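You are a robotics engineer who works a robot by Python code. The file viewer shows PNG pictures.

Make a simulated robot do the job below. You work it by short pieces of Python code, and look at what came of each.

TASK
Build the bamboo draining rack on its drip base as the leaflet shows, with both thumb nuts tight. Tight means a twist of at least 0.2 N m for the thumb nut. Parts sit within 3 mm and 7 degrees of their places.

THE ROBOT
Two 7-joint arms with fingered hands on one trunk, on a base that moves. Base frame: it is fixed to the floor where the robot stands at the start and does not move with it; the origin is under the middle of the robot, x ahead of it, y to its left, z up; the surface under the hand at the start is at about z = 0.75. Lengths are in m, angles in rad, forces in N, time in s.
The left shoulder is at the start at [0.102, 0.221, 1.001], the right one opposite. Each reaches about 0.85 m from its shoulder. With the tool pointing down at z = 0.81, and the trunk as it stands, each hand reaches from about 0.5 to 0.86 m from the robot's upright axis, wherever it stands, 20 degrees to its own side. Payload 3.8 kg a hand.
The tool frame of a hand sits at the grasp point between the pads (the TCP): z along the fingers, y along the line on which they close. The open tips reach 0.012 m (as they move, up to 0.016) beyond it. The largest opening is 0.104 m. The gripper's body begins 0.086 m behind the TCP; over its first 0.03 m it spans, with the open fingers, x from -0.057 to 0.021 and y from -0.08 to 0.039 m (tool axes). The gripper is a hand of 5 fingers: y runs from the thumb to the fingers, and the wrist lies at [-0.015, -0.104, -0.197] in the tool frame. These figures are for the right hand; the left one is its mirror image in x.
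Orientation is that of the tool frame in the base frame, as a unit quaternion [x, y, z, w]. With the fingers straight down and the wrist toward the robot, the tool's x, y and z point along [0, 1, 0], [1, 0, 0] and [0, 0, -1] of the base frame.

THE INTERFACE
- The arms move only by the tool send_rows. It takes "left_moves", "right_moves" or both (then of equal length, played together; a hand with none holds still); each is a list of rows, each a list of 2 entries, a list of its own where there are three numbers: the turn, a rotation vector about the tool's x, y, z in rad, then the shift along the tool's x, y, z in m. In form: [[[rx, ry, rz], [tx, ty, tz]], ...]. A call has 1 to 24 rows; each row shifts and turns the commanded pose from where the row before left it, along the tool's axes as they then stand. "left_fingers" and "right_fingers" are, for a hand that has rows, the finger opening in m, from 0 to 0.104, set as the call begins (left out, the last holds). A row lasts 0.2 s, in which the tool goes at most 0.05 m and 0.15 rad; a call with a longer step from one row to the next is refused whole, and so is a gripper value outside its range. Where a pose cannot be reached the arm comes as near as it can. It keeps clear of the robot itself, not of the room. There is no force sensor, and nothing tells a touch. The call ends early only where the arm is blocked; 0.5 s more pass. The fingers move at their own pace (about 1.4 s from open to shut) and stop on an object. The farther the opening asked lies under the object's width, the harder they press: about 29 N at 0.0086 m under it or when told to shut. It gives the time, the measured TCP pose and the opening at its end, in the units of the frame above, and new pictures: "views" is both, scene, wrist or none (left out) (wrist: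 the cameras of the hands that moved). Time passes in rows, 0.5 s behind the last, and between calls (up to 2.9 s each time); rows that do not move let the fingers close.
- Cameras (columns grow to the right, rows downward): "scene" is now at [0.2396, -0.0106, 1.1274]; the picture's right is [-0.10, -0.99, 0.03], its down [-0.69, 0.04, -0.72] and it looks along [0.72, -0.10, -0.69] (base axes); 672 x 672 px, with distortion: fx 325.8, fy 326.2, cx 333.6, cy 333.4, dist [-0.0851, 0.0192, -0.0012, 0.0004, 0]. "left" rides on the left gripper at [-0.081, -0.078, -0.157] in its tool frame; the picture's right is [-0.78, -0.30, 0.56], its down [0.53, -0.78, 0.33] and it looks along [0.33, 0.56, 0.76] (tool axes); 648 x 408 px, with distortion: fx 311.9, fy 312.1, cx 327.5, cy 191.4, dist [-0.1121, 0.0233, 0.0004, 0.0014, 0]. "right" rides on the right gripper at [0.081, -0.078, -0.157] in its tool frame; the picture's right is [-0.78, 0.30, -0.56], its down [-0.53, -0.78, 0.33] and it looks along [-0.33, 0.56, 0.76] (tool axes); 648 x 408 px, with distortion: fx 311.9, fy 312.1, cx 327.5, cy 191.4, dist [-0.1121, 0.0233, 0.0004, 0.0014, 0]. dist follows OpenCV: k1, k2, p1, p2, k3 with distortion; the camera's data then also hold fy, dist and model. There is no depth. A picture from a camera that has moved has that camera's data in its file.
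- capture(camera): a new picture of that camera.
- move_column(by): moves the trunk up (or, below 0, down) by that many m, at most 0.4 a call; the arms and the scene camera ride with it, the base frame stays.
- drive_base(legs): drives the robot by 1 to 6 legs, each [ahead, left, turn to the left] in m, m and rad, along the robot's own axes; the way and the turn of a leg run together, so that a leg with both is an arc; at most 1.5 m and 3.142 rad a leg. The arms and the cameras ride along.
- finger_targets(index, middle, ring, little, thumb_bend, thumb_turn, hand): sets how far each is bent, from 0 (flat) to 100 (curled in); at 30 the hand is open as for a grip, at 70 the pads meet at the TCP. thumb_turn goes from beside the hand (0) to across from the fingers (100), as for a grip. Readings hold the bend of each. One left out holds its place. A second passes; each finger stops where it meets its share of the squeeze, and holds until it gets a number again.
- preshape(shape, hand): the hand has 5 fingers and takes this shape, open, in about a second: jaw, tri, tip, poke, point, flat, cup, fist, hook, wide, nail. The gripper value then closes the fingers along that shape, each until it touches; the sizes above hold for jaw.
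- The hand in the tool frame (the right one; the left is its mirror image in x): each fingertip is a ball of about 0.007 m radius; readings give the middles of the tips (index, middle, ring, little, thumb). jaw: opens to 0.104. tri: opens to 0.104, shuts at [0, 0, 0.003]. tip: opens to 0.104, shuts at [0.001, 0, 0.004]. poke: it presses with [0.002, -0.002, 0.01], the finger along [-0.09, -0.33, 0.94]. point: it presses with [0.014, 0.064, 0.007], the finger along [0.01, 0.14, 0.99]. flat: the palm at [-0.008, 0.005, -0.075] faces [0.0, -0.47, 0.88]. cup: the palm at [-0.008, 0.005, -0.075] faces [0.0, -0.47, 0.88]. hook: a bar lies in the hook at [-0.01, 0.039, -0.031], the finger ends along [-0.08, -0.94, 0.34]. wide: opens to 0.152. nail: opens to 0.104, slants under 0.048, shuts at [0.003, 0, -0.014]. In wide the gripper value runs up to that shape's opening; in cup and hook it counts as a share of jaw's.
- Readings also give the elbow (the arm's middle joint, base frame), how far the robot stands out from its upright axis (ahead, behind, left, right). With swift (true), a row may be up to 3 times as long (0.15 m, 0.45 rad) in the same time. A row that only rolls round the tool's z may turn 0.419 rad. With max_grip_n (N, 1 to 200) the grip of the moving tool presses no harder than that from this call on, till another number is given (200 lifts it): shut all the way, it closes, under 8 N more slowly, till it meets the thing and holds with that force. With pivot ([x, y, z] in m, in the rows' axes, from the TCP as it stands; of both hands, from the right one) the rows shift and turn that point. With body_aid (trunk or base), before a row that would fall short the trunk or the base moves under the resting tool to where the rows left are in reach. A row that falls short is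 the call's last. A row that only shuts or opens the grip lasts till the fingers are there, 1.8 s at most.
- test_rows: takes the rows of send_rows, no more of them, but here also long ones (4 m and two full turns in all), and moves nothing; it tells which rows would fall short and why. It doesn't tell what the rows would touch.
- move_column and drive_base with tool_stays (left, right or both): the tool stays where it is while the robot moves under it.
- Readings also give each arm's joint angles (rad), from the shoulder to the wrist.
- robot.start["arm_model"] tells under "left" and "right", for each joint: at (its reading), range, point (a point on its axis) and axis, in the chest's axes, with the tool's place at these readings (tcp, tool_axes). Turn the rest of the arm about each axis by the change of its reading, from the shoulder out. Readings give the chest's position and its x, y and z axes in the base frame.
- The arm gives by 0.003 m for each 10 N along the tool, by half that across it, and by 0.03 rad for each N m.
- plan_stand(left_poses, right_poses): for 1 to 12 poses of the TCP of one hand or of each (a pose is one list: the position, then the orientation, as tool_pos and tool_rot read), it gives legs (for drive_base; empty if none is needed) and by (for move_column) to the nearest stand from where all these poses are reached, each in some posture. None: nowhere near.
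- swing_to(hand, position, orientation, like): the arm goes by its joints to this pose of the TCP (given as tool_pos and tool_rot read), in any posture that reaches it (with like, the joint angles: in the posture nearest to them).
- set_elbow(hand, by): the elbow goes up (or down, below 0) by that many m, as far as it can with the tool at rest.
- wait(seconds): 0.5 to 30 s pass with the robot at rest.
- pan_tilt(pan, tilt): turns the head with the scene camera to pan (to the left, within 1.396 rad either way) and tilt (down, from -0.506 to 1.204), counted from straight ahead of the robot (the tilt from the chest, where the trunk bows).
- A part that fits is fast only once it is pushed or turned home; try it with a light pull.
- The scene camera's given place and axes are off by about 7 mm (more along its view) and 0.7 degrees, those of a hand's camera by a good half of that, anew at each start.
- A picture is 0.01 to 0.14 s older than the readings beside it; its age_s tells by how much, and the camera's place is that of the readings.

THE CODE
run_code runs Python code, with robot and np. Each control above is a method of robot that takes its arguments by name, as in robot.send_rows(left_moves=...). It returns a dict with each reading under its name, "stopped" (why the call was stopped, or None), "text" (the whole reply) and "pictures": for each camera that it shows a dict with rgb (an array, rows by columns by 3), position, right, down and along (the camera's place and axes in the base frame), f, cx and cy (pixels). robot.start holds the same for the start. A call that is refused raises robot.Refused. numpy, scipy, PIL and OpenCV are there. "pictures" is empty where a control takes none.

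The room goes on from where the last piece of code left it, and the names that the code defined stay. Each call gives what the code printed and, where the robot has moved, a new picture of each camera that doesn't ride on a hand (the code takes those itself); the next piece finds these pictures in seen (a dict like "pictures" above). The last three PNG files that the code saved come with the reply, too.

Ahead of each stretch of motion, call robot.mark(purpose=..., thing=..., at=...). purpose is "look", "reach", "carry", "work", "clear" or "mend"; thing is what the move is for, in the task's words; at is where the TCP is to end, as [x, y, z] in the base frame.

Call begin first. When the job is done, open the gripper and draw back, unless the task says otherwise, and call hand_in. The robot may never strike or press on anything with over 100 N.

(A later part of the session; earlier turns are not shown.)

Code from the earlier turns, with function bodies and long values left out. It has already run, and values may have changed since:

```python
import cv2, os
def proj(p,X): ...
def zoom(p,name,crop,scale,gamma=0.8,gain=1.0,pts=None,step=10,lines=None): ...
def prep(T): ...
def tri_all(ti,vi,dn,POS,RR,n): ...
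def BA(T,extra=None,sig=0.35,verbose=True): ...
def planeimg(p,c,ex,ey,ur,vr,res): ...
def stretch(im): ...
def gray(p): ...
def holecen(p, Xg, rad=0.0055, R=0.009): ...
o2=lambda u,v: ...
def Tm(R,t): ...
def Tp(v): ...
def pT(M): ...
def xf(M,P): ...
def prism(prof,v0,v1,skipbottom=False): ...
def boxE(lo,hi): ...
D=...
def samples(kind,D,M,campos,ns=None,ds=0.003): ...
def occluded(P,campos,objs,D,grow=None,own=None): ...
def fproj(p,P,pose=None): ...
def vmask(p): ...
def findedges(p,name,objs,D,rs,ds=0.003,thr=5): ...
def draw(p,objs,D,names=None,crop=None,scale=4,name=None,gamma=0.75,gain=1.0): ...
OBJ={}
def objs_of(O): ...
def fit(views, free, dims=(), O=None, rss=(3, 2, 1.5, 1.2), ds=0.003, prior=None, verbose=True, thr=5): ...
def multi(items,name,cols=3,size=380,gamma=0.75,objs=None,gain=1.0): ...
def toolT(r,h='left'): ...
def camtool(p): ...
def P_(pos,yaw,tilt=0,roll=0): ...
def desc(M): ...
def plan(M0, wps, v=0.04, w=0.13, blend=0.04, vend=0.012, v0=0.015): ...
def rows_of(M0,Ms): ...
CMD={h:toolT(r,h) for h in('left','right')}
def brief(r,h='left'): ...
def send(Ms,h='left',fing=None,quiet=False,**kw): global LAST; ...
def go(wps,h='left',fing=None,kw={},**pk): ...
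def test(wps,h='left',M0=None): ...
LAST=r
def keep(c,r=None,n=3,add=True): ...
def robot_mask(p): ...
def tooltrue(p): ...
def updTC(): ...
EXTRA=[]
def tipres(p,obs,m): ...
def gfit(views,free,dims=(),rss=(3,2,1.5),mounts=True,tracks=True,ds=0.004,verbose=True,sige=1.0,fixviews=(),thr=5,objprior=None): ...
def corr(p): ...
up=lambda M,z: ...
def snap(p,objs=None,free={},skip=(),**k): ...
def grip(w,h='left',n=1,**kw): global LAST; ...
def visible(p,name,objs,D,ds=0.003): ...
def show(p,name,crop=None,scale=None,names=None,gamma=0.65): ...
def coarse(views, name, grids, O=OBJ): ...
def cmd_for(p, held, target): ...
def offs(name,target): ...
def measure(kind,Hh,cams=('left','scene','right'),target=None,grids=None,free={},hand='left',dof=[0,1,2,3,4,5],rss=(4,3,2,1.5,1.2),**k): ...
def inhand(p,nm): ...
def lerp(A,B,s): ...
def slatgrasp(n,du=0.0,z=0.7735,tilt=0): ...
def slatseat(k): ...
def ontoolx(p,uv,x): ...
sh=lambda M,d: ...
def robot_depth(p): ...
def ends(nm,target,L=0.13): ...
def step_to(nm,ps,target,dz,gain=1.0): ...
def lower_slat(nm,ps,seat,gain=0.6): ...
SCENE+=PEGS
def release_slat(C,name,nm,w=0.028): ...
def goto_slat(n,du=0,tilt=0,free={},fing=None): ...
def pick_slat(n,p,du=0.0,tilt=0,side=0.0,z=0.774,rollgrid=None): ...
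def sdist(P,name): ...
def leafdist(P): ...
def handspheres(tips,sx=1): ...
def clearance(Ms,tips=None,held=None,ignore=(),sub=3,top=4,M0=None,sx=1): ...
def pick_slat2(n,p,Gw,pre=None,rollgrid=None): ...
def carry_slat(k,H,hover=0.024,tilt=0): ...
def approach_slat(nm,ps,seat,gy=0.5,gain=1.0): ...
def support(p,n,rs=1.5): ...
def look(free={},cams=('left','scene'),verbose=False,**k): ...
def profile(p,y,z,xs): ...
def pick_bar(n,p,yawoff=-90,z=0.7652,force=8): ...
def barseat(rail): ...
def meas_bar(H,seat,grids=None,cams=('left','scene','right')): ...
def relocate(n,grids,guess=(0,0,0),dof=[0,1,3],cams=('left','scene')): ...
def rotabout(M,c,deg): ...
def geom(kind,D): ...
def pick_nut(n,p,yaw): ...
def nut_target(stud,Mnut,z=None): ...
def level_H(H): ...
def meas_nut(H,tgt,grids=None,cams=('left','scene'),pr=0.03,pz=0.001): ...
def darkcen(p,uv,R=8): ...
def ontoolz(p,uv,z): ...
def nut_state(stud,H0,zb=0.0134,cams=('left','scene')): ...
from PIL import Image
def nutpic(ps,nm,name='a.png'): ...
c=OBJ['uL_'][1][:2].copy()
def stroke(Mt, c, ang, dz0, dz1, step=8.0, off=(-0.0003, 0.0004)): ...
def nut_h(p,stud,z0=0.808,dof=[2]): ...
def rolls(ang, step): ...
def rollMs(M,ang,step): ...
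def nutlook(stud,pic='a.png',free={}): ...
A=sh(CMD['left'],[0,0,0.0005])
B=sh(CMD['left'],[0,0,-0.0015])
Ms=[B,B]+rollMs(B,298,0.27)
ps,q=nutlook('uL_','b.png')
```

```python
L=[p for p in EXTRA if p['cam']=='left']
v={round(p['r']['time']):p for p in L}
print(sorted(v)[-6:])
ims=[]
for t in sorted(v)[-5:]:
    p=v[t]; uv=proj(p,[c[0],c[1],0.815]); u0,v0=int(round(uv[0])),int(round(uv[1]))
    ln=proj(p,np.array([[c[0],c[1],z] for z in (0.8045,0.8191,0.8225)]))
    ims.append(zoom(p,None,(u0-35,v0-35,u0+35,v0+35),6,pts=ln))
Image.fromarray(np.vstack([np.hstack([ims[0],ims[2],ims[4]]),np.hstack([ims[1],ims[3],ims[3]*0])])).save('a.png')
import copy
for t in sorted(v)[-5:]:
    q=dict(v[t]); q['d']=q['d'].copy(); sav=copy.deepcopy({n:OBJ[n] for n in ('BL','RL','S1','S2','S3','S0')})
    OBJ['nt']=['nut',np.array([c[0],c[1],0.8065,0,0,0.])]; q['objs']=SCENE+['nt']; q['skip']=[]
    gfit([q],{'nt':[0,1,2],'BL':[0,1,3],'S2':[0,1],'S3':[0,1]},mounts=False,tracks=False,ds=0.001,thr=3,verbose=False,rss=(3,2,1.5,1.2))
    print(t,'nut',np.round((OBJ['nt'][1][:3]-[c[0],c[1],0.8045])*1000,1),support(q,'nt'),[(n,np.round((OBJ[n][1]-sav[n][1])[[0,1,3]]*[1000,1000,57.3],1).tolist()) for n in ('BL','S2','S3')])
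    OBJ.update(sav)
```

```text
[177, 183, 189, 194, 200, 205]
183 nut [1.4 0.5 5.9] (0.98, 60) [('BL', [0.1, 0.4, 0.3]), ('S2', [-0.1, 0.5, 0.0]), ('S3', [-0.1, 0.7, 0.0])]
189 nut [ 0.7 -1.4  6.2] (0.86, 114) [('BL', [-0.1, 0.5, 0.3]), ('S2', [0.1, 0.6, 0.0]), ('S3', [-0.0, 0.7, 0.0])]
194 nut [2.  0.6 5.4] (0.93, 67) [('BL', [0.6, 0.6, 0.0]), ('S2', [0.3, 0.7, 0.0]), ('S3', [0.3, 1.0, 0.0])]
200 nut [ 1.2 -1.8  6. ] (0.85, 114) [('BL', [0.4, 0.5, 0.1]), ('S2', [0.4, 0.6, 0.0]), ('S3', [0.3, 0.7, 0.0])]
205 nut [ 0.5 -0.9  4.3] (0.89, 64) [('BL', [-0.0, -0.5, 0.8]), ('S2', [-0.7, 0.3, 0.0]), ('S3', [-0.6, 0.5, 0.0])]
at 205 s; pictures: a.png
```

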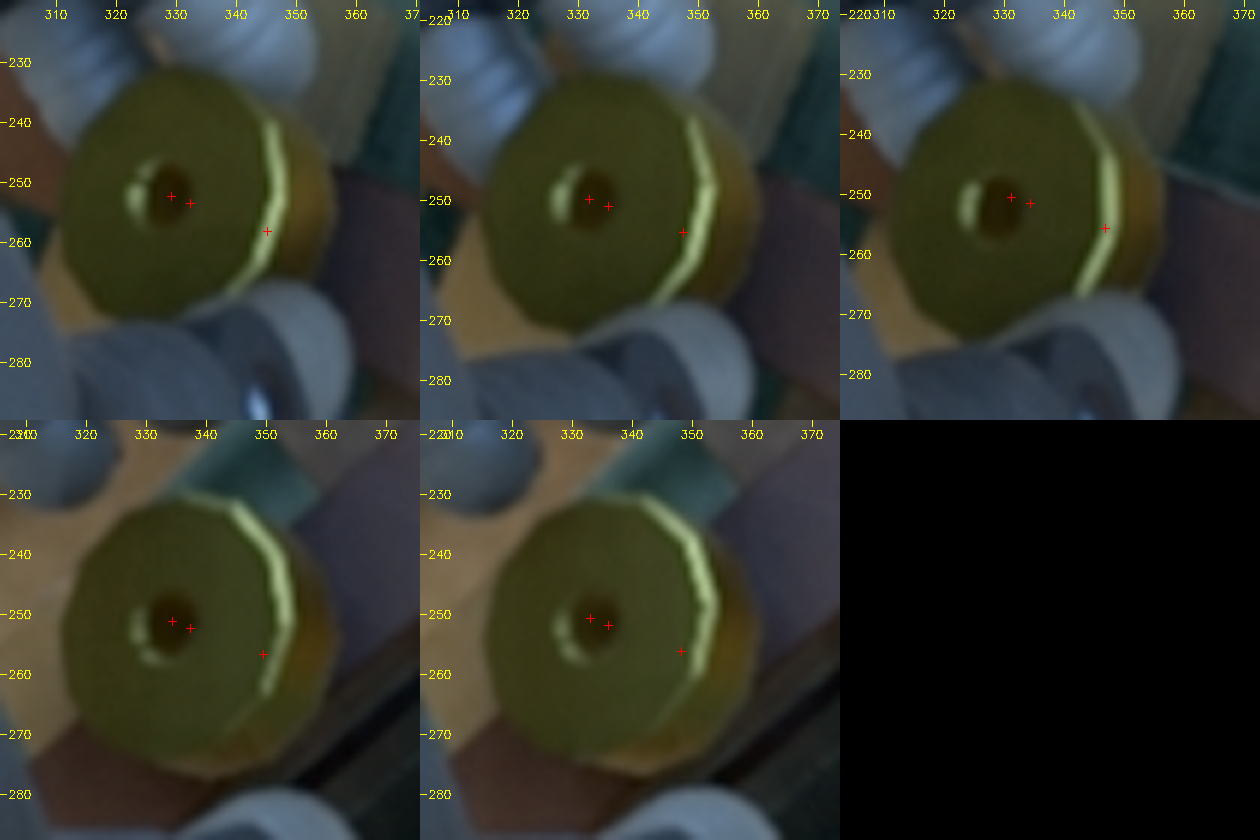

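```python
A=sh(CMD['left'],[0,0,0.0005])
robot.mark(purpose='work',thing='thumb nut',at=[float(v) for v in A[:3,3]])
Ms=[A]+rollMs(A,-298,0.3)
send(Ms,fing=0.038)
RACK=['S0','S1','S2','S3','BL','BR','RL','RR','base']
def nut2(ps,stud,commit=False,z0=0.806):
    sav=copy.deepcopy({n:OBJ[n] for n in RACK}); s=OBJ[stud][1]
    OBJ['nt']=['nut',np.array([s[0],s[1],z0,0,0,0.])]; qs=[]
    for p in ps:
        q=dict(p); q['d']=q['d'].copy(); q['objs']=[n for n in SCENE if n not in('nL','nR') or (n=='nL')!=(stud=='uL_')]+['nt']; q['skip']=[]; qs.append(q)
    fr={n:[0,1,3] for n in RACK}; fr['nt']=[0,1,2]
    gfit(qs,fr,mounts=False,tracks=False,ds=0.0015,thr=3,verbose=False,rss=(3,2,1.5,1.2),objprior=[0.002,0.002,0.003,0.02,0.02,0.02])
    print('  t',ps[0]['r']['time'],'nut',np.round(OBJ['nt'][1][:3],4),'gap %.2f'%((OBJ['nt'][1][2]-0.8045)*1000),[support(q,'nt') for q in qs],'in hand',np.round(xf(np.linalg.inv(tooltrue(qs[0])),OBJ['nt'][1][:3])*1000,1))
    print('   ',[(n,np.round((OBJ[n][1]-sav[n][1])[[0,1,3]]*[1000,1000,57.3],1).tolist()) for n in RACK])
    if not commit: OBJ.update(sav)
    return qs
ps=look()
for t in (189,200):
    pr=[p for p in EXTRA if round(p['r']['time'])==t]; nut2(pr,'uL_')
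qs=nut2(ps,'uL_')
uv=proj(qs[0],OBJ['nt'][1][:3]); show(qs[0],'a.png',crop=(int(uv[0])-70,int(uv[1])-60,int(uv[0])+60,int(uv[1])+50),scale=7)
uv=proj(qs[1],OBJ['nt'][1][:3]); show(qs[1],'b.png',crop=(int(uv[0])-35,int(uv[1])-30,int(uv[0])+35,int(uv[1])+30),scale=12)
```

```text
["left joints allow a turn about the tool's z of: [2.269, -0.175]"]
t 211.1 stopped None | p [ 0.6867 -0.1055  0.8202] yaw 74.60 pitch 0.08 roll -0.24 | dev mm [-0.4 -0.6  1.5] rot mrad [-2.5 -3.7 -7. ] | w 0.0381 elbow [0.5915, 0.1116, 1.1119] q [1.738, 0.517, -1.859, 1.716, 1.311, -1.894, 2.803]
  tool true p [ 0.6888 -0.1047  0.8204] yaw 74.73 pitch -0.30 roll -0.42
  t 188.6 nut [ 0.687  -0.1052  0.8082] gap 3.74 [(0.81, 114), (0.9, 73)] in hand [ 0.6 -1.3 14.4]
    [('S0', [-0.7, 0.5, -0.1]), ('S1', [-0.8, 0.3, 0.0]), ('S2', [-0.8, 0.4, -0.2]), ('S3', [-0.9, 0.4, -0.2]), ('BL', [-0.5, 0.4, 0.1]), ('BR', [-1.2, 0.5, -0.1]), ('RL', [-0.5, -0.4, -0.1]), ('RR', [-0.7, 0.1, -0.0]), ('base', [0.2, 0.1, -0.2])]
  t 200.2 nut [ 0.6874 -0.105   0.8076] gap 3.08 [(0.81, 114), (0.85, 86)] in hand [ 1.4 -0.5 15.5]
    [('S0', [-0.5, 1.1, -0.2]), ('S1', [-0.6, 0.9, -0.1]), ('S2', [-0.5, 0.8, -0.3]), ('S3', [-0.7, 0.9, -0.3]), ('BL', [0.0, 1.0, -0.2]), ('BR', [-1.4, 1.2, -0.2]), ('RL', [0.0, 0.1, -0.2]), ('RR', [-0.6, 0.1, -0.1]), ('base', [0.2, 0.3, -0.2])]
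  t 211.1 nut [ 0.6865 -0.1053  0.8066] gap 2.06 [(0.74, 114), (0.86, 85)] in hand [ 1.7 -1.  14. ]
    [('S0', [-0.9, 0.7, 0.0]), ('S1', [-1.0, 0.5, 0.1]), ('S2', [-0.8, 0.5, -0.1]), ('S3', [-0.9, 0.6, -0.1]), ('BL', [-0.9, -0.3, -0.1]), ('BR', [-1.1, 0.7, -0.1]), ('RL', [-0.8, -0.3, -0.2]), ('RR', [-0.4, 0.1, -0.0]), ('base', [0.4, 0.7, -0.2])]
at 211 s; pictures: scene, a.png, b.png
```

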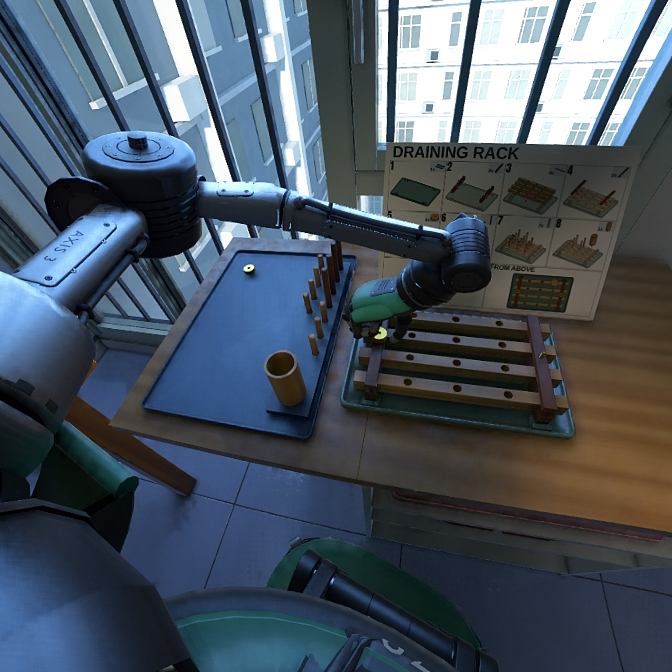

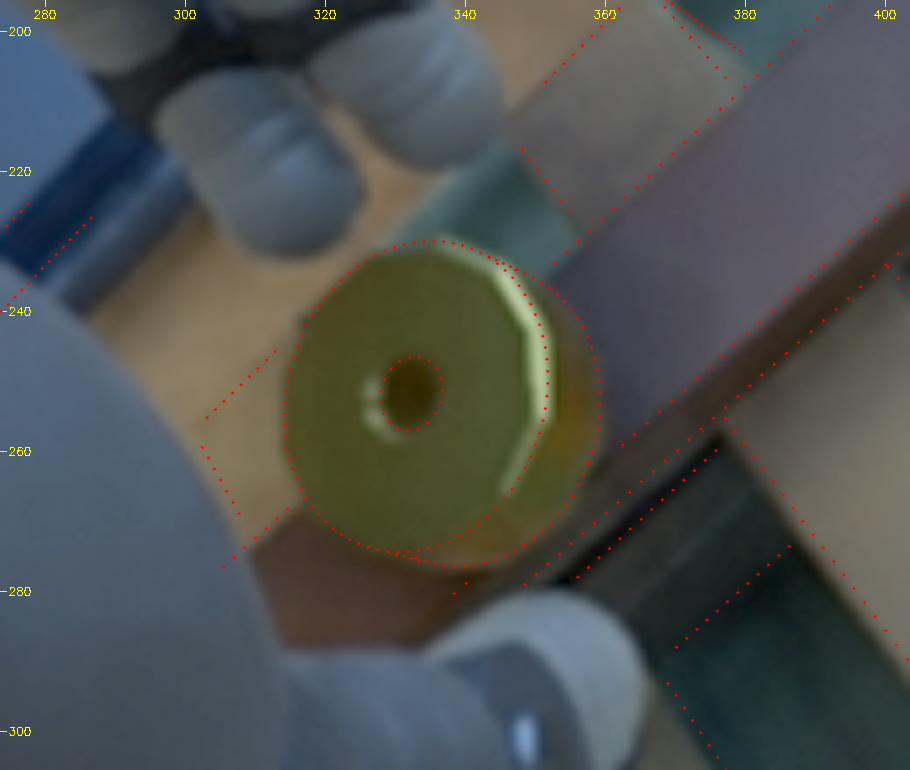

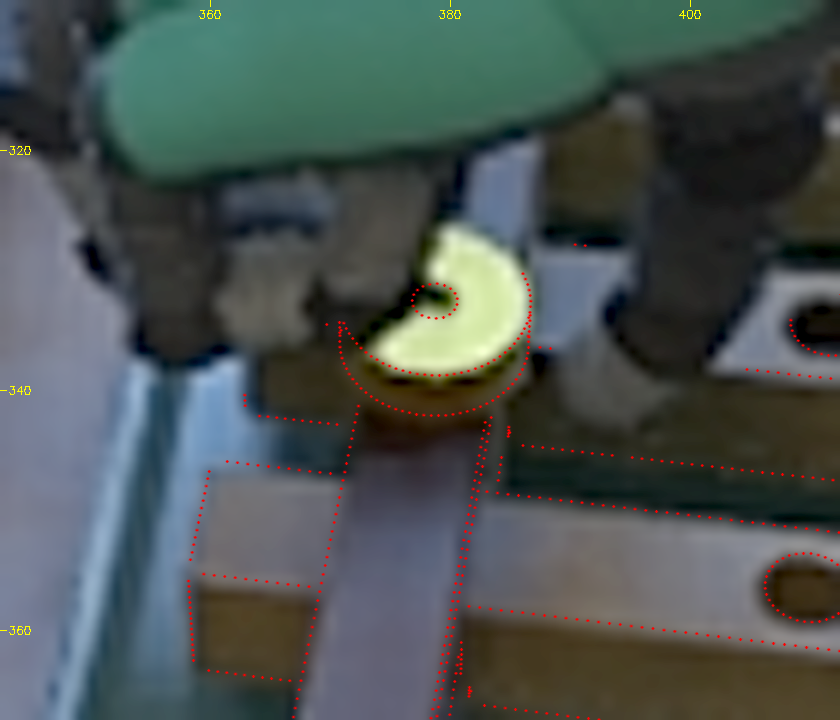

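```python
B=sh(CMD['left'],[-0.001,-0.0005,-0.0012])
robot.mark(purpose='work',thing='thumb nut',at=[float(v) for v in B[:3,3]])
send([B,B]+rollMs(B,298,0.27),fing=0.0,max_grip_n=10)
print(LAST['left_fingertips']); pe=look(); nut2(pe,'uL_')
A=sh(CMD['left'],[0,0,0.0005])
send([A]+rollMs(A,-298,0.3),fing=0.038)
ps=look(); qs=nut2(ps,'uL_')
def nz(p,sc=7,r=38):
    uv=proj(p,OBJ['nt'][1][:3]+[0,0,0.012]); u0,v0=int(round(uv[0])),int(round(uv[1])); return zoom(p,None,(u0-r,v0-r,u0+r,v0+r),sc)
Image.fromarray(np.hstack([nz(pe[0]),nz(ps[0])])).save('a.png')
```

```text
["left joints allow a turn about the tool's z of: [0.349, -2.618]"]
t 217.0 stopped None | p [ 0.6842 -0.1061  0.8185] yaw 136.77 pitch 0.21 roll 0.09 | dev mm [-1.9 -0.7  1. ] rot mrad [-3.7 -1.6 -4. ] | w 0.0188 elbow [0.5978, 0.0841, 1.1221] q [1.782, 0.422, -1.951, 1.3, 1.95, -1.829, -2.763]
[[-0.0089, 0.0149, 0.0037], [0.0086, 0.0144, 0.0036], [0.0247, -0.0044, -0.0649], [0.0382, -0.0053, -0.0708], [-0.0013, -0.019, 0.003]]
  tool true p [ 0.6864 -0.1046  0.8188] yaw 136.88 pitch -0.01 roll 0.06
  t 217.0 nut [ 0.6876 -0.1053  0.8074] gap 2.85 [(0.84, 64), (0, 0)] in hand [-0.6 -1.5 12. ]
    [('S0', [-0.9, 0.7, -0.0]), ('S1', [-0.9, 0.5, -0.0]), ('S2', [-0.9, 0.4, -0.1]), ('S3', [-0.8, 0.5, -0.1]), ('BL', [-0.4, -0.6, -0.2]), ('BR', [-1.5, 0.9, -0.2]), ('RL', [-0.2, -0.2, -0.4]), ('RR', [-0.6, -0.2, 0.0]), ('base', [-0.2, -0.0, -0.0])]
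["left joints allow a turn about the tool's z of: [2.269, -0.175]"]
t 222.9 stopped None | p [ 0.6843 -0.1048  0.8209] yaw 74.26 pitch -0.05 roll -0.34 | dev mm [-1.8  0.6  2.9] rot mrad [ -0.8  -5.9 -12.9] | w 0.0372 elbow [0.5948, 0.1115, 1.116] q [1.756, 0.517, -1.871, 1.73, 1.323, -1.892, 2.812]
  tool true p [ 0.6868 -0.1051  0.8208] yaw 74.54 pitch -0.40 roll -0.47
  t 222.9 nut [ 0.6868 -0.1052  0.8061] gap 1.63 [(0.87, 114), (0.75, 75)] in hand [-0.3  0.  14.8]
    [('S0', [-0.8, 1.0, -0.0]), ('S1', [-0.9, 0.8, 0.1]), ('S2', [-0.8, 0.7, -0.1]), ('S3', [-0.8, 0.8, -0.2]), ('BL', [-0.7, -0.2, -0.2]), ('BR', [-1.1, 1.1, -0.1]), ('RL', [-0.6, -0.0, -0.3]), ('RR', [-0.6, 0.2, 0.1]), ('base', [0.3, 0.4, -0.2])]
at 223 s; pictures: scene, a.png
```

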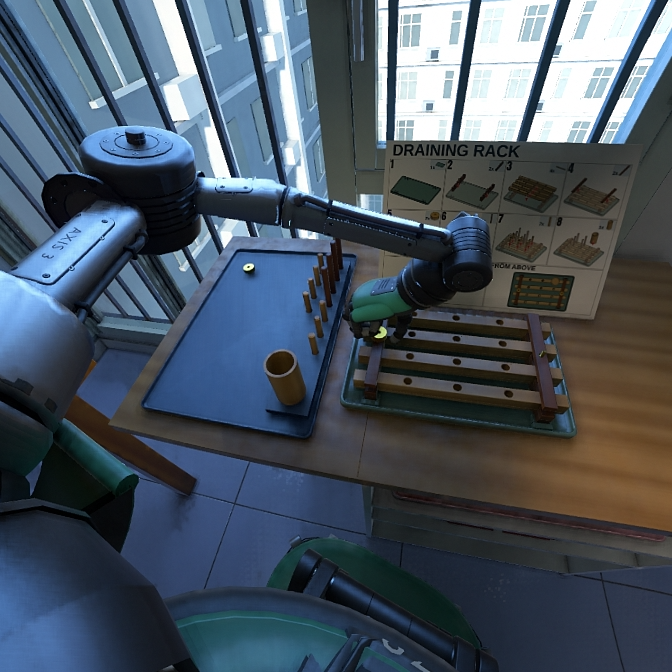

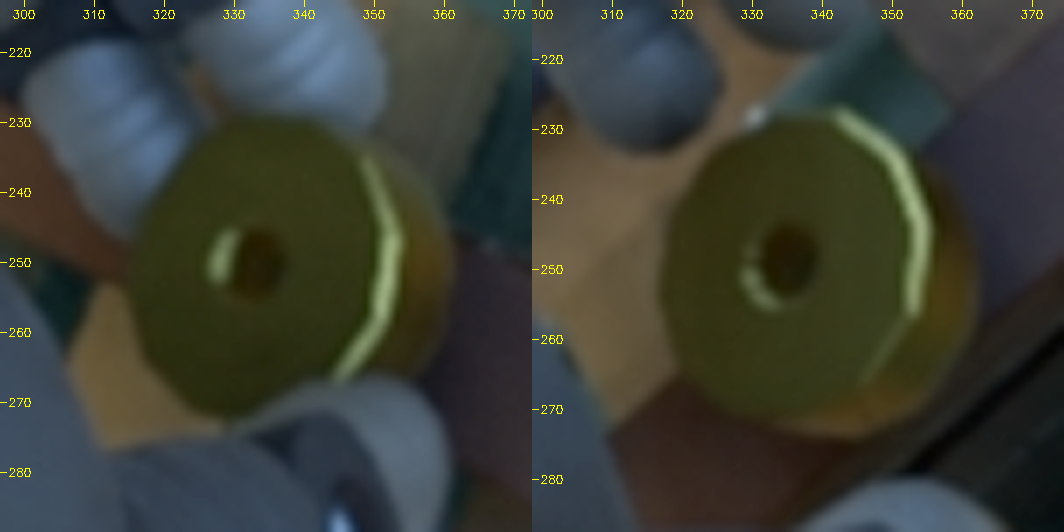

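```python
def nutphase(p,X,verbose=True):
    # X = nut origin; silhouette of the top rim (far side) and of the disc's lower rim (near side)
    cam=np.array(p['position']); az=np.arctan2(cam[1]-X[1],cam[0]-X[0]); g=p['rgb'].astype(np.float32)
    def prof(th,z,r):
        P=np.stack([X[0]+np.cos(th)[:,None]*r,X[1]+np.sin(th)[:,None]*r,np.full((len(th),len(r)),z)],-1); uv=proj(p,P.reshape(-1,3)).astype(np.float32).reshape(len(th),len(r),2)
        return cv2.remap(g,uv[...,0],uv[...,1],cv2.INTER_CUBIC)
    r=np.arange(0.0112,0.0156,0.0001); th=az+np.radians(np.arange(0,360,2.5))
    v=prof(th,X[2]+D['nH']-0.0005,r); gr=np.linalg.norm(v[:,4:]-v[:,:-4],axis=-1); rr=r[2:-2]
    rel=np.degrees(th-az); m=(rel>95)&(rel<265)
    gr=gr[m]; t=th[m]; gr=gr/ (gr.max(1,keepdims=True)+3)
    best=[]
    for ph in np.arange(0,30,1.0):
        d=(t-np.radians(ph))%np.radians(30)-np.radians(15); base=np.cos(np.radians(15))/np.cos(d); b=0
        for R in np.arange(0.0130,0.0141,0.0002):
            for dx in np.arange(-0.0012,0.00121,0.0002):
                rad=R*base[None,:]+dx*np.cos(t-az)[None,:]+np.arange(-0.0012,0.00121,0.0002)[:,None]*np.sin(t-az)[None,:]
                i=np.clip((rad-rr[0])/0.0001,0,len(rr)-1.001); i0=i.astype(int); f=i-i0; k=np.arange(len(t))[None,:]
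                b=max(b,(gr[k,i0]*(1-f)+gr[k,i0+1]*f).mean(1).max())
        best.append(b)
    best=np.array(best); z=(best*np.exp(1j*np.radians(np.arange(30)*12))).sum(); ph=np.degrees(np.angle(z))/12%30
    if verbose: print('   t',p['r']['time'],'corner angle (mod 30) %.1f'%ph,'contrast %.3f'%(best.max()-best.min()),'tool yaw %.1f'%np.degrees(np.arctan2(tooltrue(p)[1,1],tooltrue(p)[0,1])))
    return ph
L=[p for p in EXTRA if p['cam']=='left' and p['r']['time']>176.5]
for p,z in zip(L,[0.8087,0.8083,0.8083,0.8075,0.8075,0.8067,0.8067,0.806,0.806]):
    nutphase(p,np.array([0.6870,-0.1053,z]))
```

```text
t 176.7 corner angle (mod 30) 28.1 contrast 0.024 tool yaw -30.2
   t 182.7 corner angle (mod 30) 18.9 contrast 0.034 tool yaw 135.0
   t 188.6 corner angle (mod 30) 18.3 contrast 0.035 tool yaw 75.1
   t 194.5 corner angle (mod 30) 27.2 contrast 0.035 tool yaw 136.9
   t 200.2 corner angle (mod 30) 26.5 contrast 0.055 tool yaw 75.1
   t 205.3 corner angle (mod 30) 6.3 contrast 0.012 tool yaw 136.8
   t 211.1 corner angle (mod 30) 9.7 contrast 0.036 tool yaw 74.7
   t 217.0 corner angle (mod 30) 29.3 contrast 0.035 tool yaw 136.9
   t 222.9 corner angle (mod 30) 27.4 contrast 0.057 tool yaw 74.5
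at 223 s; pictures: none, as the robot has not moved
```

```python
B=sh(CMD['left'],[0,0,-0.001])
robot.mark(purpose='work',thing='thumb nut',at=[float(v) for v in B[:3,3]])
send([B,B,B]+rollMs(B,285,0.27),fing=0.0,max_grip_n=12)
print(LAST['left_fingertips'],LAST['left_bend']); pe=look(); qs=nut2(pe,'uL_')
nutphase(pe[0],np.array([0.6870,-0.1053,0.8053]))
show(qs[0],'b.png',scale=2)
Image.fromarray(nz(pe[0],9,50)).save('a.png')
```

```text
["left joints allow a turn about the tool's z of: [0.524, -2.443]"]
t 228.3 stopped None | p [ 0.6859 -0.1065  0.8203] yaw 149.18 pitch 0.10 roll 0.06 | dev mm [-0.2 -1.1  3.3] rot mrad [ -1.7  -1.  -14.4] | w 0.0169 elbow [0.593, 0.0908, 1.1134] q [1.742, 0.45, -1.894, 1.255, 2.004, -1.822, -2.604]
[[-0.008, 0.0152, 0.0038], [0.009, 0.014, 0.0037], [0.0248, -0.0044, -0.0664], [0.0372, -0.0059, -0.0706], [-0.0003, -0.0192, 0.0033]] [63.0, 65.0, 100.0, 100.0, 61.0, 100.0]
  tool true p [ 0.6861 -0.1052  0.8189] yaw 149.15 pitch -0.31 roll -0.13
  t 228.3 nut [ 0.6855 -0.1052  0.8045] gap -0.00 [(0.67, 61), (0, 0)] in hand [ 0.5  0.2 14.8]
    [('S0', [-0.7, 0.6, -0.1]), ('S1', [-0.8, 0.4, -0.1]), ('S2', [-0.7, 0.3, -0.2]), ('S3', [-0.7, 0.4, -0.2]), ('BL', [-0.2, -0.7, -0.3]), ('BR', [-1.4, 0.7, -0.2]), ('RL', [0.3, -0.0, -0.4]), ('RR', [-0.6, -0.7, -0.3]), ('base', [0.1, -0.2, -0.2])]
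   t 228.3 corner angle (mod 30) 21.4 contrast 0.058 tool yaw 149.1
at 228 s; pictures: scene, b.png, a.png
```

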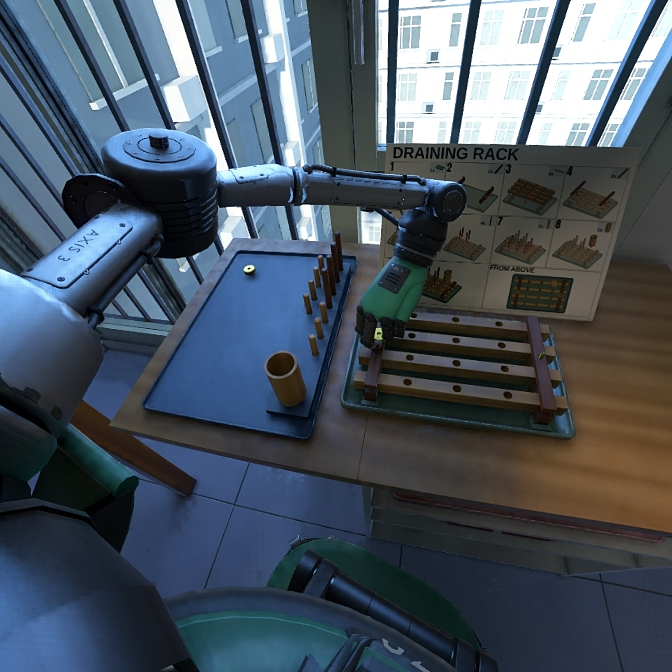

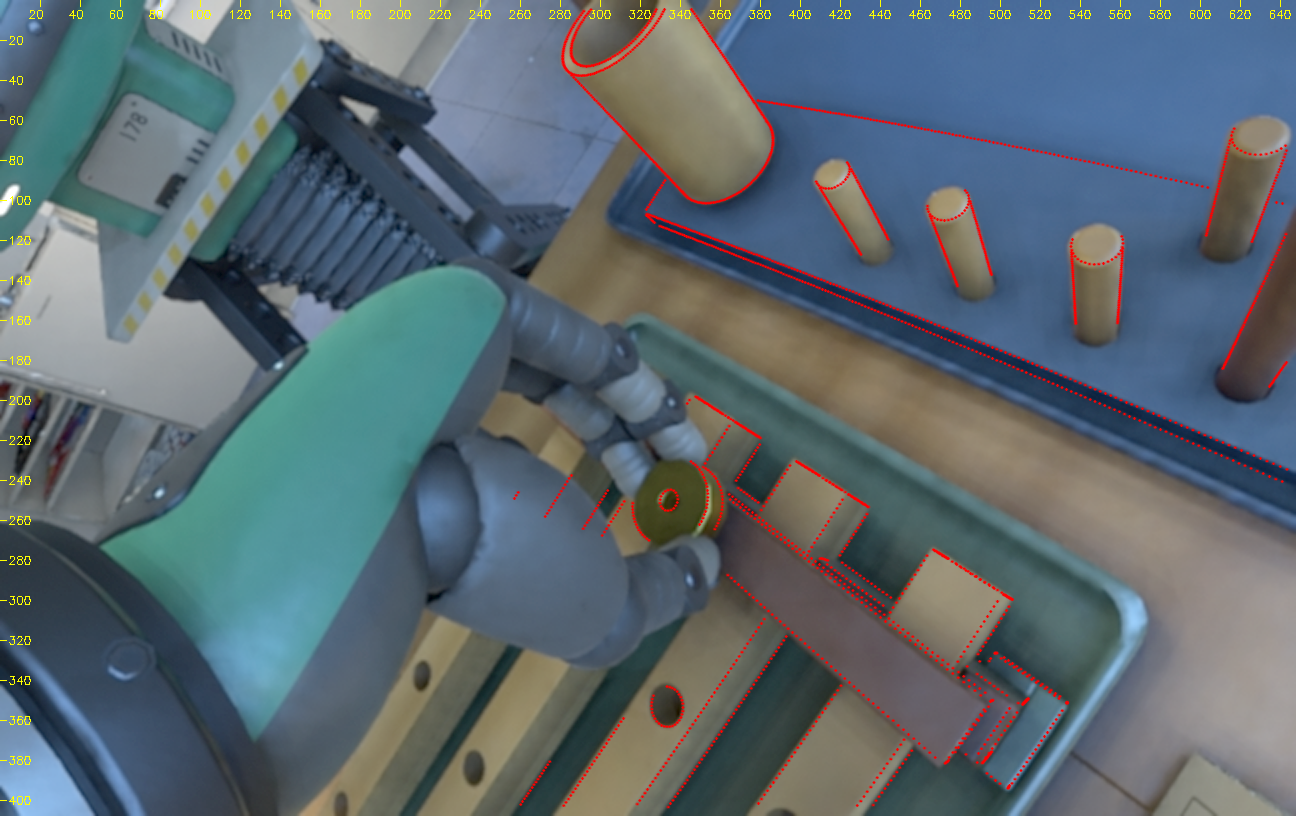

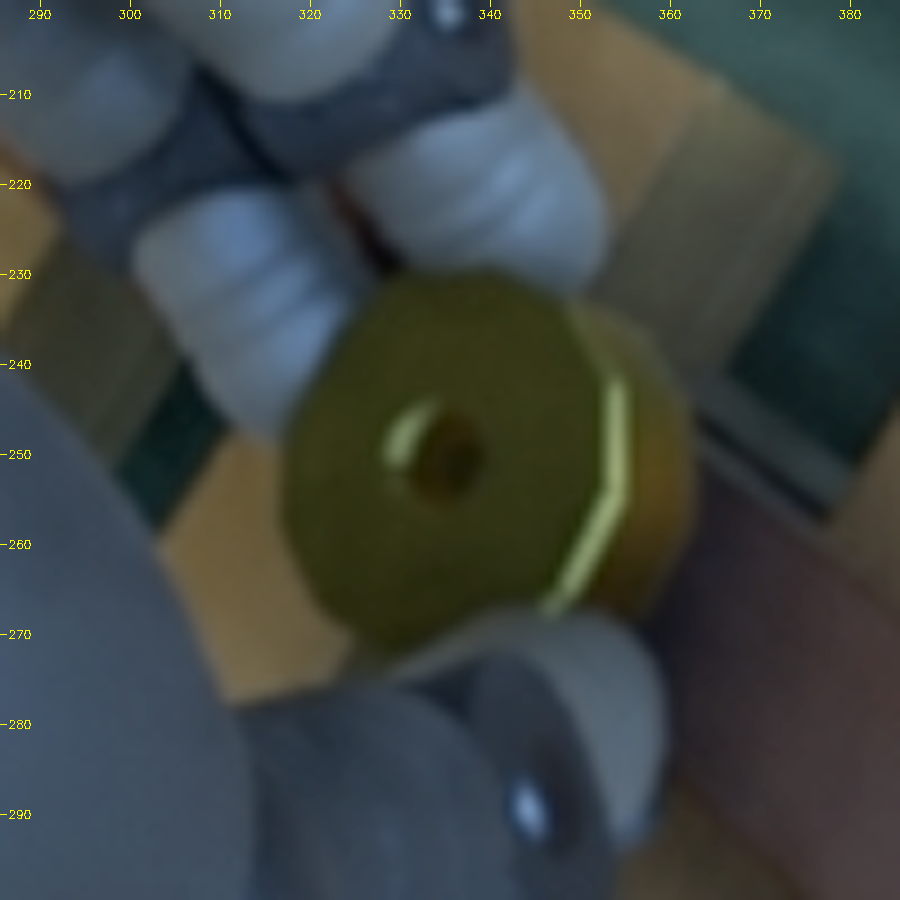

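```python
A=sh(CMD['left'],[0,0,0.0005])
robot.mark(purpose='work',thing='thumb nut',at=[float(v) for v in A[:3,3]])
send([A]+rollMs(A,-285,0.3),fing=0.038)
ps=look(); qs=nut2(ps,'uL_'); X=OBJ['nt'][1][:3].copy(); nutphase(qs[0],X)
Hn=xf(np.linalg.inv(tooltrue(qs[0])),X)
B=sh(CMD['left'],[0,0,-min(max(Hn[2]-0.0135,0),0.0015)])
send([B,B,B]+rollMs(B,105,0.22),fing=0.0,max_grip_n=16)
print(LAST['left_fingertips'],LAST['left_bend']); pe=look(); qs=nut2(pe,'uL_'); nutphase(qs[0],OBJ['nt'][1][:3])
show(qs[0],'b.png',scale=2)
Image.fromarray(np.hstack([nz(ps[0],6,50),nz(pe[0],6,50)])).save('a.png')
```

```text
["left joints allow a turn about the tool's z of: [2.269, -0.175]"]
t 234.0 stopped None | p [ 0.6848 -0.1062  0.8198] yaw 74.60 pitch -0.02 roll -0.11 | dev mm [-1.3 -0.8  2.3] rot mrad [-0.3 -2.  -7. ] | w 0.0382 elbow [0.5916, 0.1102, 1.1151] q [1.749, 0.51, -1.876, 1.717, 1.323, -1.883, 2.808]
  tool true p [ 0.6867 -0.1055  0.82  ] yaw 74.50 pitch -0.31 roll -0.29
  t 234.0 nut [ 0.6873 -0.1051  0.8051] gap 0.59 [(0.83, 114), (0.9, 73)] in hand [-0.4  0.9 15.2]
    [('S0', [-0.5, 0.8, -0.1]), ('S1', [-0.7, 0.5, -0.0]), ('S2', [-0.5, 0.6, -0.2]), ('S3', [-0.4, 0.7, -0.3]), ('BL', [-0.1, -0.3, -0.1]), ('BR', [-1.2, 0.8, -0.2]), ('RL', [0.1, -0.0, -0.3]), ('RR', [-0.5, -0.3, -0.0]), ('base', [0.2, -0.5, -0.2])]
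   t 234.0 corner angle (mod 30) 23.4 contrast 0.036 tool yaw 74.5
["left joints allow a turn about the tool's z of: [0.524, -2.094]"]
t 237.3 stopped None | p [ 0.6859 -0.1048  0.8178] yaw -30.57 pitch -0.20 roll -0.11 | dev mm [-0.2  0.6  1.8] rot mrad [-3.5 -2.  -9.9] | w 0.0194 elbow [0.5302, 0.2571, 1.1432] q [1.951, 1.051, -2.152, 2.185, 0.756, -0.866, 1.255]
[[-0.0086, 0.0166, 0.0038], [0.0079, 0.015, 0.0032], [0.0254, -0.004, -0.0651], [0.0367, -0.0051, -0.0694], [0.0006, -0.017, 0.0028]] [63.0, 64.0, 100.0, 100.0, 63.0, 100.0]
  tool true p [ 0.6871 -0.1056  0.8176] yaw -30.61 pitch -0.41 roll -0.00
  t 237.3 nut [ 0.6877 -0.1055  0.8043] gap -0.18 [(0.75, 59), (0.83, 6)] in hand [ 0.4  1.1 13.4]
    [('S0', [-0.7, 0.7, -0.0]), ('S1', [-0.8, 0.5, -0.0]), ('S2', [-0.6, 0.7, -0.3]), ('S3', [-0.7, 0.8, -0.2]), ('BL', [-0.8, -0.7, -0.2]), ('BR', [-1.1, 0.9, -0.1]), ('RL', [-1.1, -0.3, -0.1]), ('RR', [-0.4, -0.2, -0.1]), ('base', [-0.3, 0.1, 0.0])]
   t 237.3 corner angle (mod 30) 21.5 contrast 0.046 tool yaw -30.6
at 237 s; pictures: scene, b.png, a.png
```

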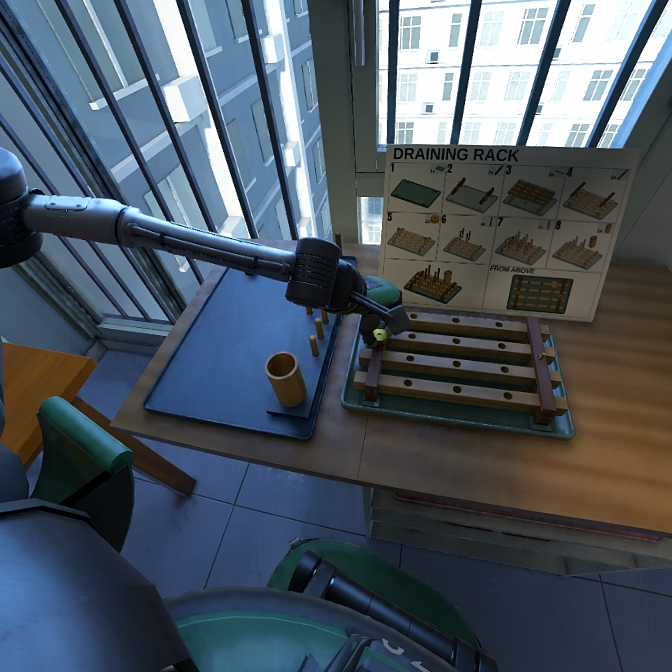

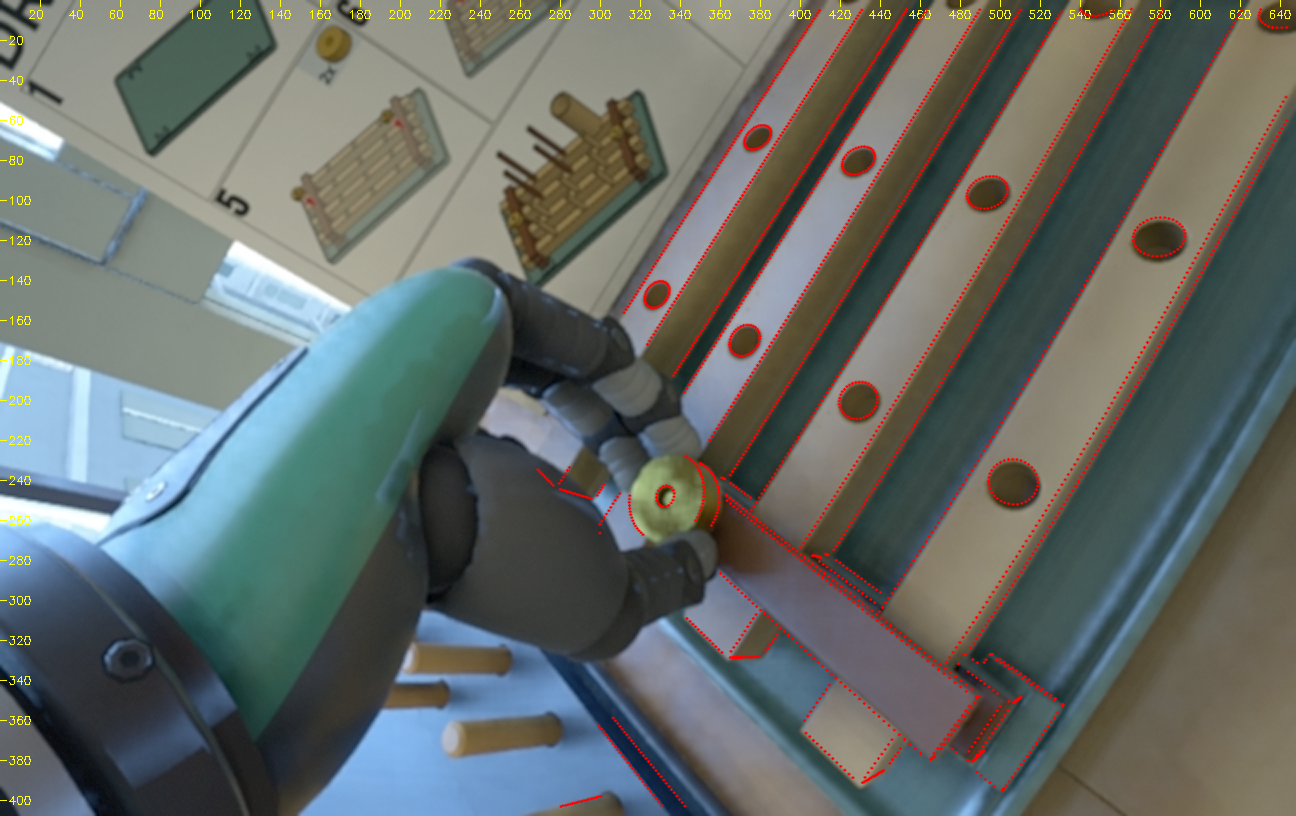

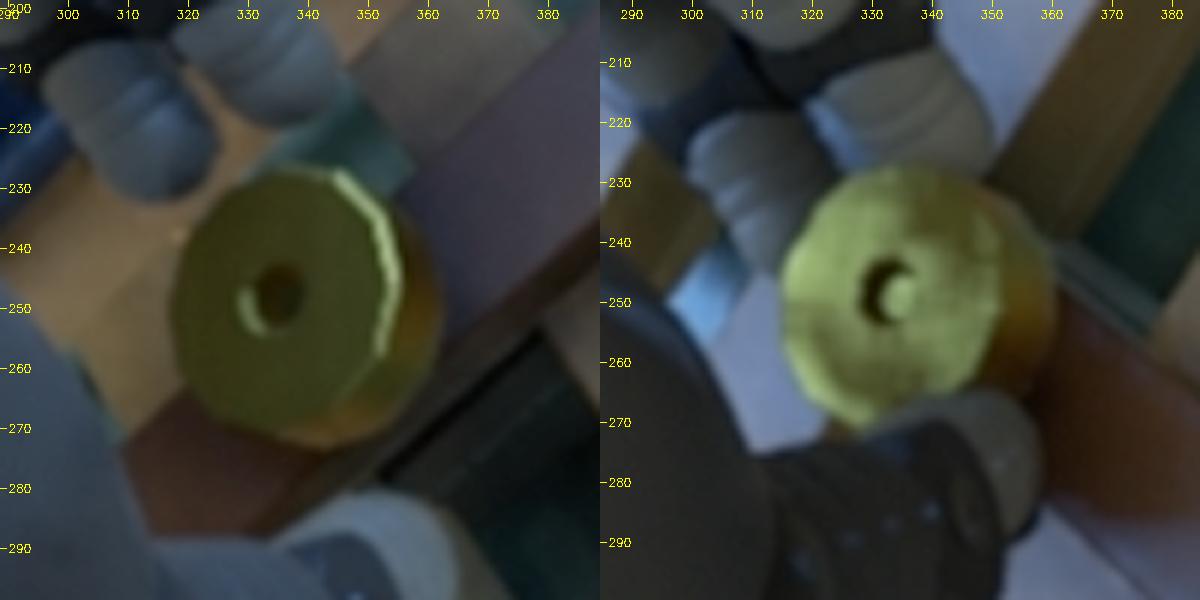

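```python
def turnon(a,stud,step=0.15,**kw):
    send(rollMs(CMD['left'],a,step),**kw)
    print(LAST['left_fingertips'],LAST['left_bend']); pe=look(); qs=nut2(pe,stud,z0=0.8047); nutphase(qs[0],OBJ['nt'][1][:3]); return pe,qs
p0=pe[0]
pe,qs=turnon(45,'uL_')
Image.fromarray(np.hstack([nz(p0,6,50),nz(pe[0],6,50)])).save('a.png')
```

```text
["left joints allow a turn about the tool's z of: [2.967, 0.0]"]
t 239.3 stopped None | p [ 0.6864 -0.1045  0.8176] yaw -75.52 pitch -0.47 roll 0.06 | dev mm [0.3 0.9 1.6] rot mrad [-7.7 -3.  -9.1] | w 0.0198 elbow [0.5231, 0.2668, 1.135] q [1.951, 1.107, -2.121, 1.974, 1.702, -0.562, -0.297]
[[-0.0086, 0.0166, 0.0038], [0.0094, 0.0136, 0.0023], [0.0254, -0.004, -0.0651], [0.0367, -0.0051, -0.0694], [-0.0016, -0.0176, 0.0025]] [62.0, 66.0, 100.0, 100.0, 62.0, 100.0]
  tool true p [ 0.6877 -0.1053  0.8176] yaw -75.71 pitch -0.67 roll 0.04
  t 239.3 nut [ 0.6869 -0.1052  0.8044] gap -0.13 [(0.66, 59), (0.97, 61)] in hand [ 0.2  0.3 13. ]
    [('S0', [-0.8, 0.8, 0.1]), ('S1', [-0.9, 0.3, 0.2]), ('S2', [-0.7, 0.3, 0.0]), ('S3', [-0.6, 0.4, 0.0]), ('BL', [-1.1, -0.7, -0.2]), ('BR', [-0.9, 0.9, 0.1]), ('RL', [-0.5, -0.4, -0.0]), ('RR', [-0.2, -0.6, -0.3]), ('base', [-0.6, 0.5, 0.3])]
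   t 239.3 corner angle (mod 30) 23.8 contrast 0.023 tool yaw -75.6
at 239 s; pictures: scene, a.png
```

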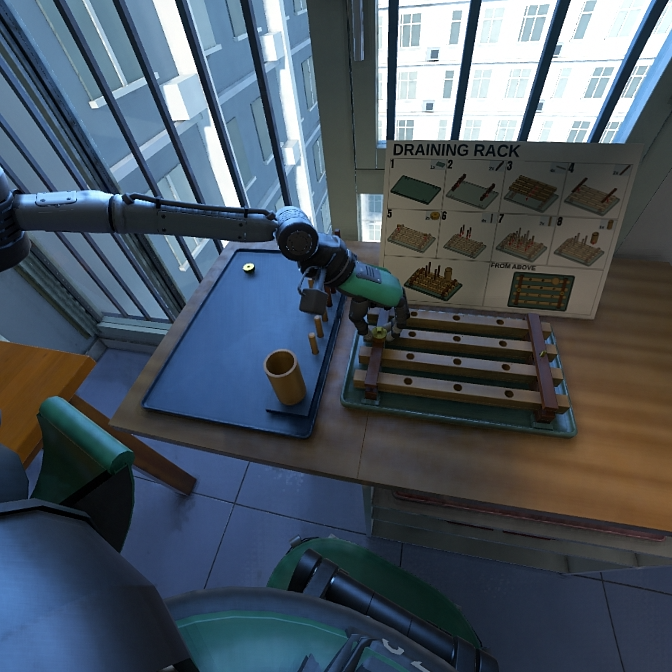

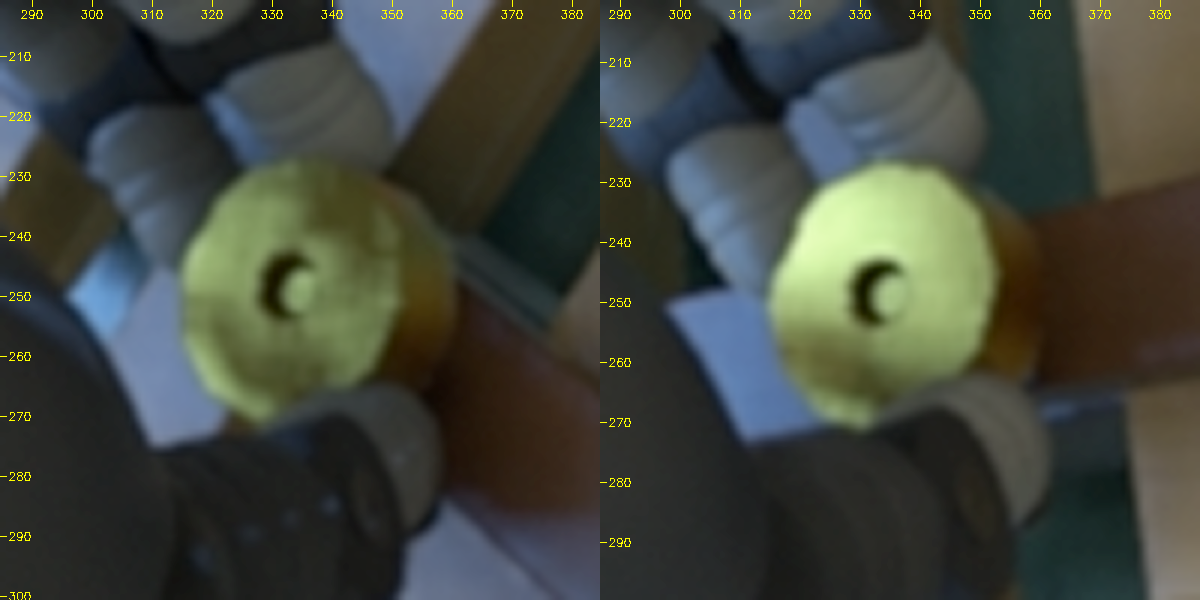

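```python
def nutortho(p,X,R=0.02,n=400,z=None):
    s=np.linspace(-R,R,n); U,V=np.meshgrid(s,s); P=np.c_[X[0]-V.ravel(),X[1]-U.ravel(),np.full(U.size,X[2]+D['nH']-0.0003)]
    uv=proj(p,P).astype(np.float32); im=cv2.remap(p['rgb'],uv[:,0].reshape(n,n),uv[:,1].reshape(n,n),cv2.INTER_CUBIC)
    return (np.clip((im/255.)**0.7,0,1)*255).astype(np.uint8).copy()
def withph(im,ph,R=0.02):
    n=im.shape[0]
    for k in range(12):
        a=np.radians(ph+30*k)
        f=lambda r:(int(n/2-np.sin(a)*r/R*n/2),int(n/2-np.cos(a)*r/R*n/2))
        cv2.line(im,f(0.015),f(0.0185),(255,0,0),1,cv2.LINE_AA)
    return im
L=[p for p in EXTRA if p['cam']=='left'][-4:]
X=np.array([0.6870,-0.1053,0.8046])
Image.fromarray(np.hstack([withph(nutortho(p,X),22) for p in L[1:]])).save('a.png')
for p in L: nutphase(p,X)
```

```text
t 228.3 corner angle (mod 30) 21.7 contrast 0.056 tool yaw 149.1
   t 234.0 corner angle (mod 30) 16.4 contrast 0.035 tool yaw 74.5
   t 237.3 corner angle (mod 30) 17.3 contrast 0.046 tool yaw -30.6
   t 239.3 corner angle (mod 30) 24.4 contrast 0.016 tool yaw -75.7
at 239 s; pictures: a.png
```

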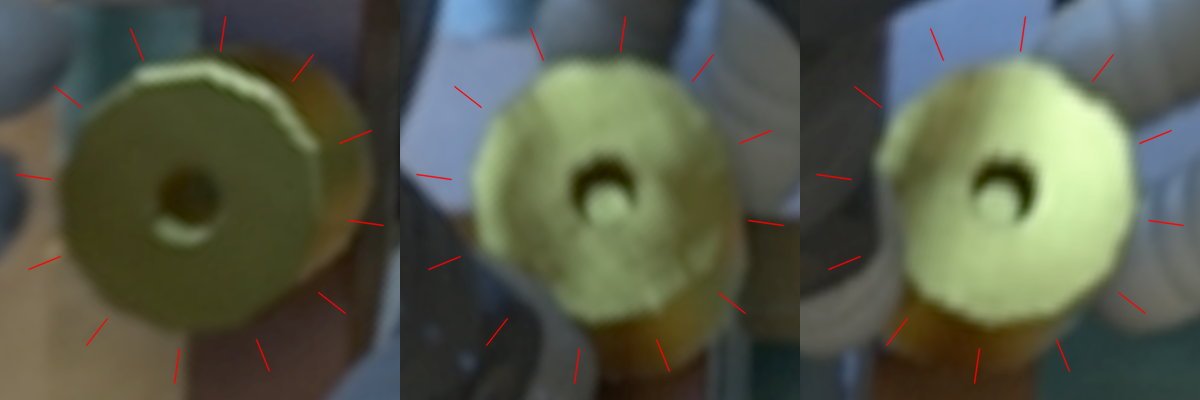

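```python
p0=pe[0]
M=CMD['left'].copy()
send([M,M]+rollMs(M,30,0.1),fing=0.0,max_grip_n=25)
print(LAST['left_fingertips'],LAST['left_bend']); pe1=look(); qs=nut2(pe1,'uL_',z0=0.8047); nutphase(qs[0],OBJ['nt'][1][:3])
pe2,qs=turnon(15,'uL_',step=0.08)
Image.fromarray(np.hstack([nz(p,6,36) for p in (p0,pe1[0],pe2[0])])).save('a.png')
Image.fromarray(np.hstack([withph(nutortho(p,X),22) for p in (p0,pe1[0],pe2[0])])).save('b.png')
```

```text
["left joints allow a turn about the tool's z of: [2.443, -0.524]"]
t 241.9 stopped None | p [ 0.6862 -0.1054  0.8174] yaw -105.06 pitch -0.28 roll 0.50 | dev mm [0.1 0.  1.4] rot mrad [-7.  -7.2 -1.1] | w 0.0177 elbow [0.541, 0.2432, 1.1155] q [1.792, 1.012, -1.93, 1.744, 2.145, -0.86, -1.117]
[[-0.0089, 0.0153, 0.0031], [0.01, 0.0128, 0.003], [0.0254, -0.004, -0.0651], [0.0372, -0.006, -0.0704], [-0.0007, -0.016, 0.0028]] [63.0, 66.0, 100.0, 100.0, 62.0, 100.0]
  tool true p [ 0.6886 -0.105   0.8175] yaw -105.25 pitch -0.59 roll 0.64
  t 241.9 nut [ 0.6867 -0.1051  0.8046] gap 0.12 [(0.65, 55), (0.81, 52)] in hand [-0.9  0.1 12.9]
    [('S0', [-0.9, 0.6, 0.1]), ('S1', [-0.9, 0.1, 0.2]), ('S2', [-0.7, 0.3, -0.0]), ('S3', [-0.6, 0.2, 0.0]), ('BL', [-1.1, -0.8, -0.4]), ('BR', [-0.4, 0.8, -0.1]), ('RL', [-0.4, -0.4, -0.2]), ('RR', [-0.3, -1.6, -0.5]), ('base', [-0.9, 0.5, 0.4])]
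   t 241.9 corner angle (mod 30) 4.5 contrast 0.050 tool yaw -105.1
["left joints allow a turn about the tool's z of: [2.094, -0.873]"]
t 243.4 stopped None | p [ 0.6867 -0.1057  0.8174] yaw -119.91 pitch 0.09 roll 0.33 | dev mm [ 0.6 -0.3  1.4] rot mrad [-1.6 -5.8  1.6] | w 0.0177 elbow [0.552, 0.2215, 1.1161] q [1.777, 0.927, -1.904, 1.625, 2.241, -1.038, -1.386]
[[-0.009, 0.0169, 0.0024], [0.01, 0.0128, 0.003], [0.0254, -0.004, -0.0651], [0.037, -0.0043, -0.0707], [0.0, -0.0162, 0.0012]] [63.0, 66.0, 100.0, 100.0, 62.0, 100.0]
  tool true p [ 0.689  -0.1049  0.8177] yaw -119.90 pitch -0.35 roll 0.59
  t 243.4 nut [ 0.687  -0.1053  0.8046] gap 0.09 [(0.64, 58), (0.88, 42)] in hand [-0.9  0.9 13.3]
    [('S0', [-0.8, 0.6, 0.1]), ('S1', [-0.9, 0.4, 0.1]), ('S2', [-0.6, 0.5, -0.1]), ('S3', [-0.5, 0.5, -0.0]), ('BL', [-0.9, -0.8, -0.3]), ('BR', [-0.3, 0.8, -0.2]), ('RL', [-0.7, -0.5, -0.0]), ('RR', [-0.1, -1.0, -0.5]), ('base', [0.4, -0.3, -0.1])]
   t 243.4 corner angle (mod 30) 17.4 contrast 0.031 tool yaw -119.9
at 243 s; pictures: scene, a.png, b.png
```

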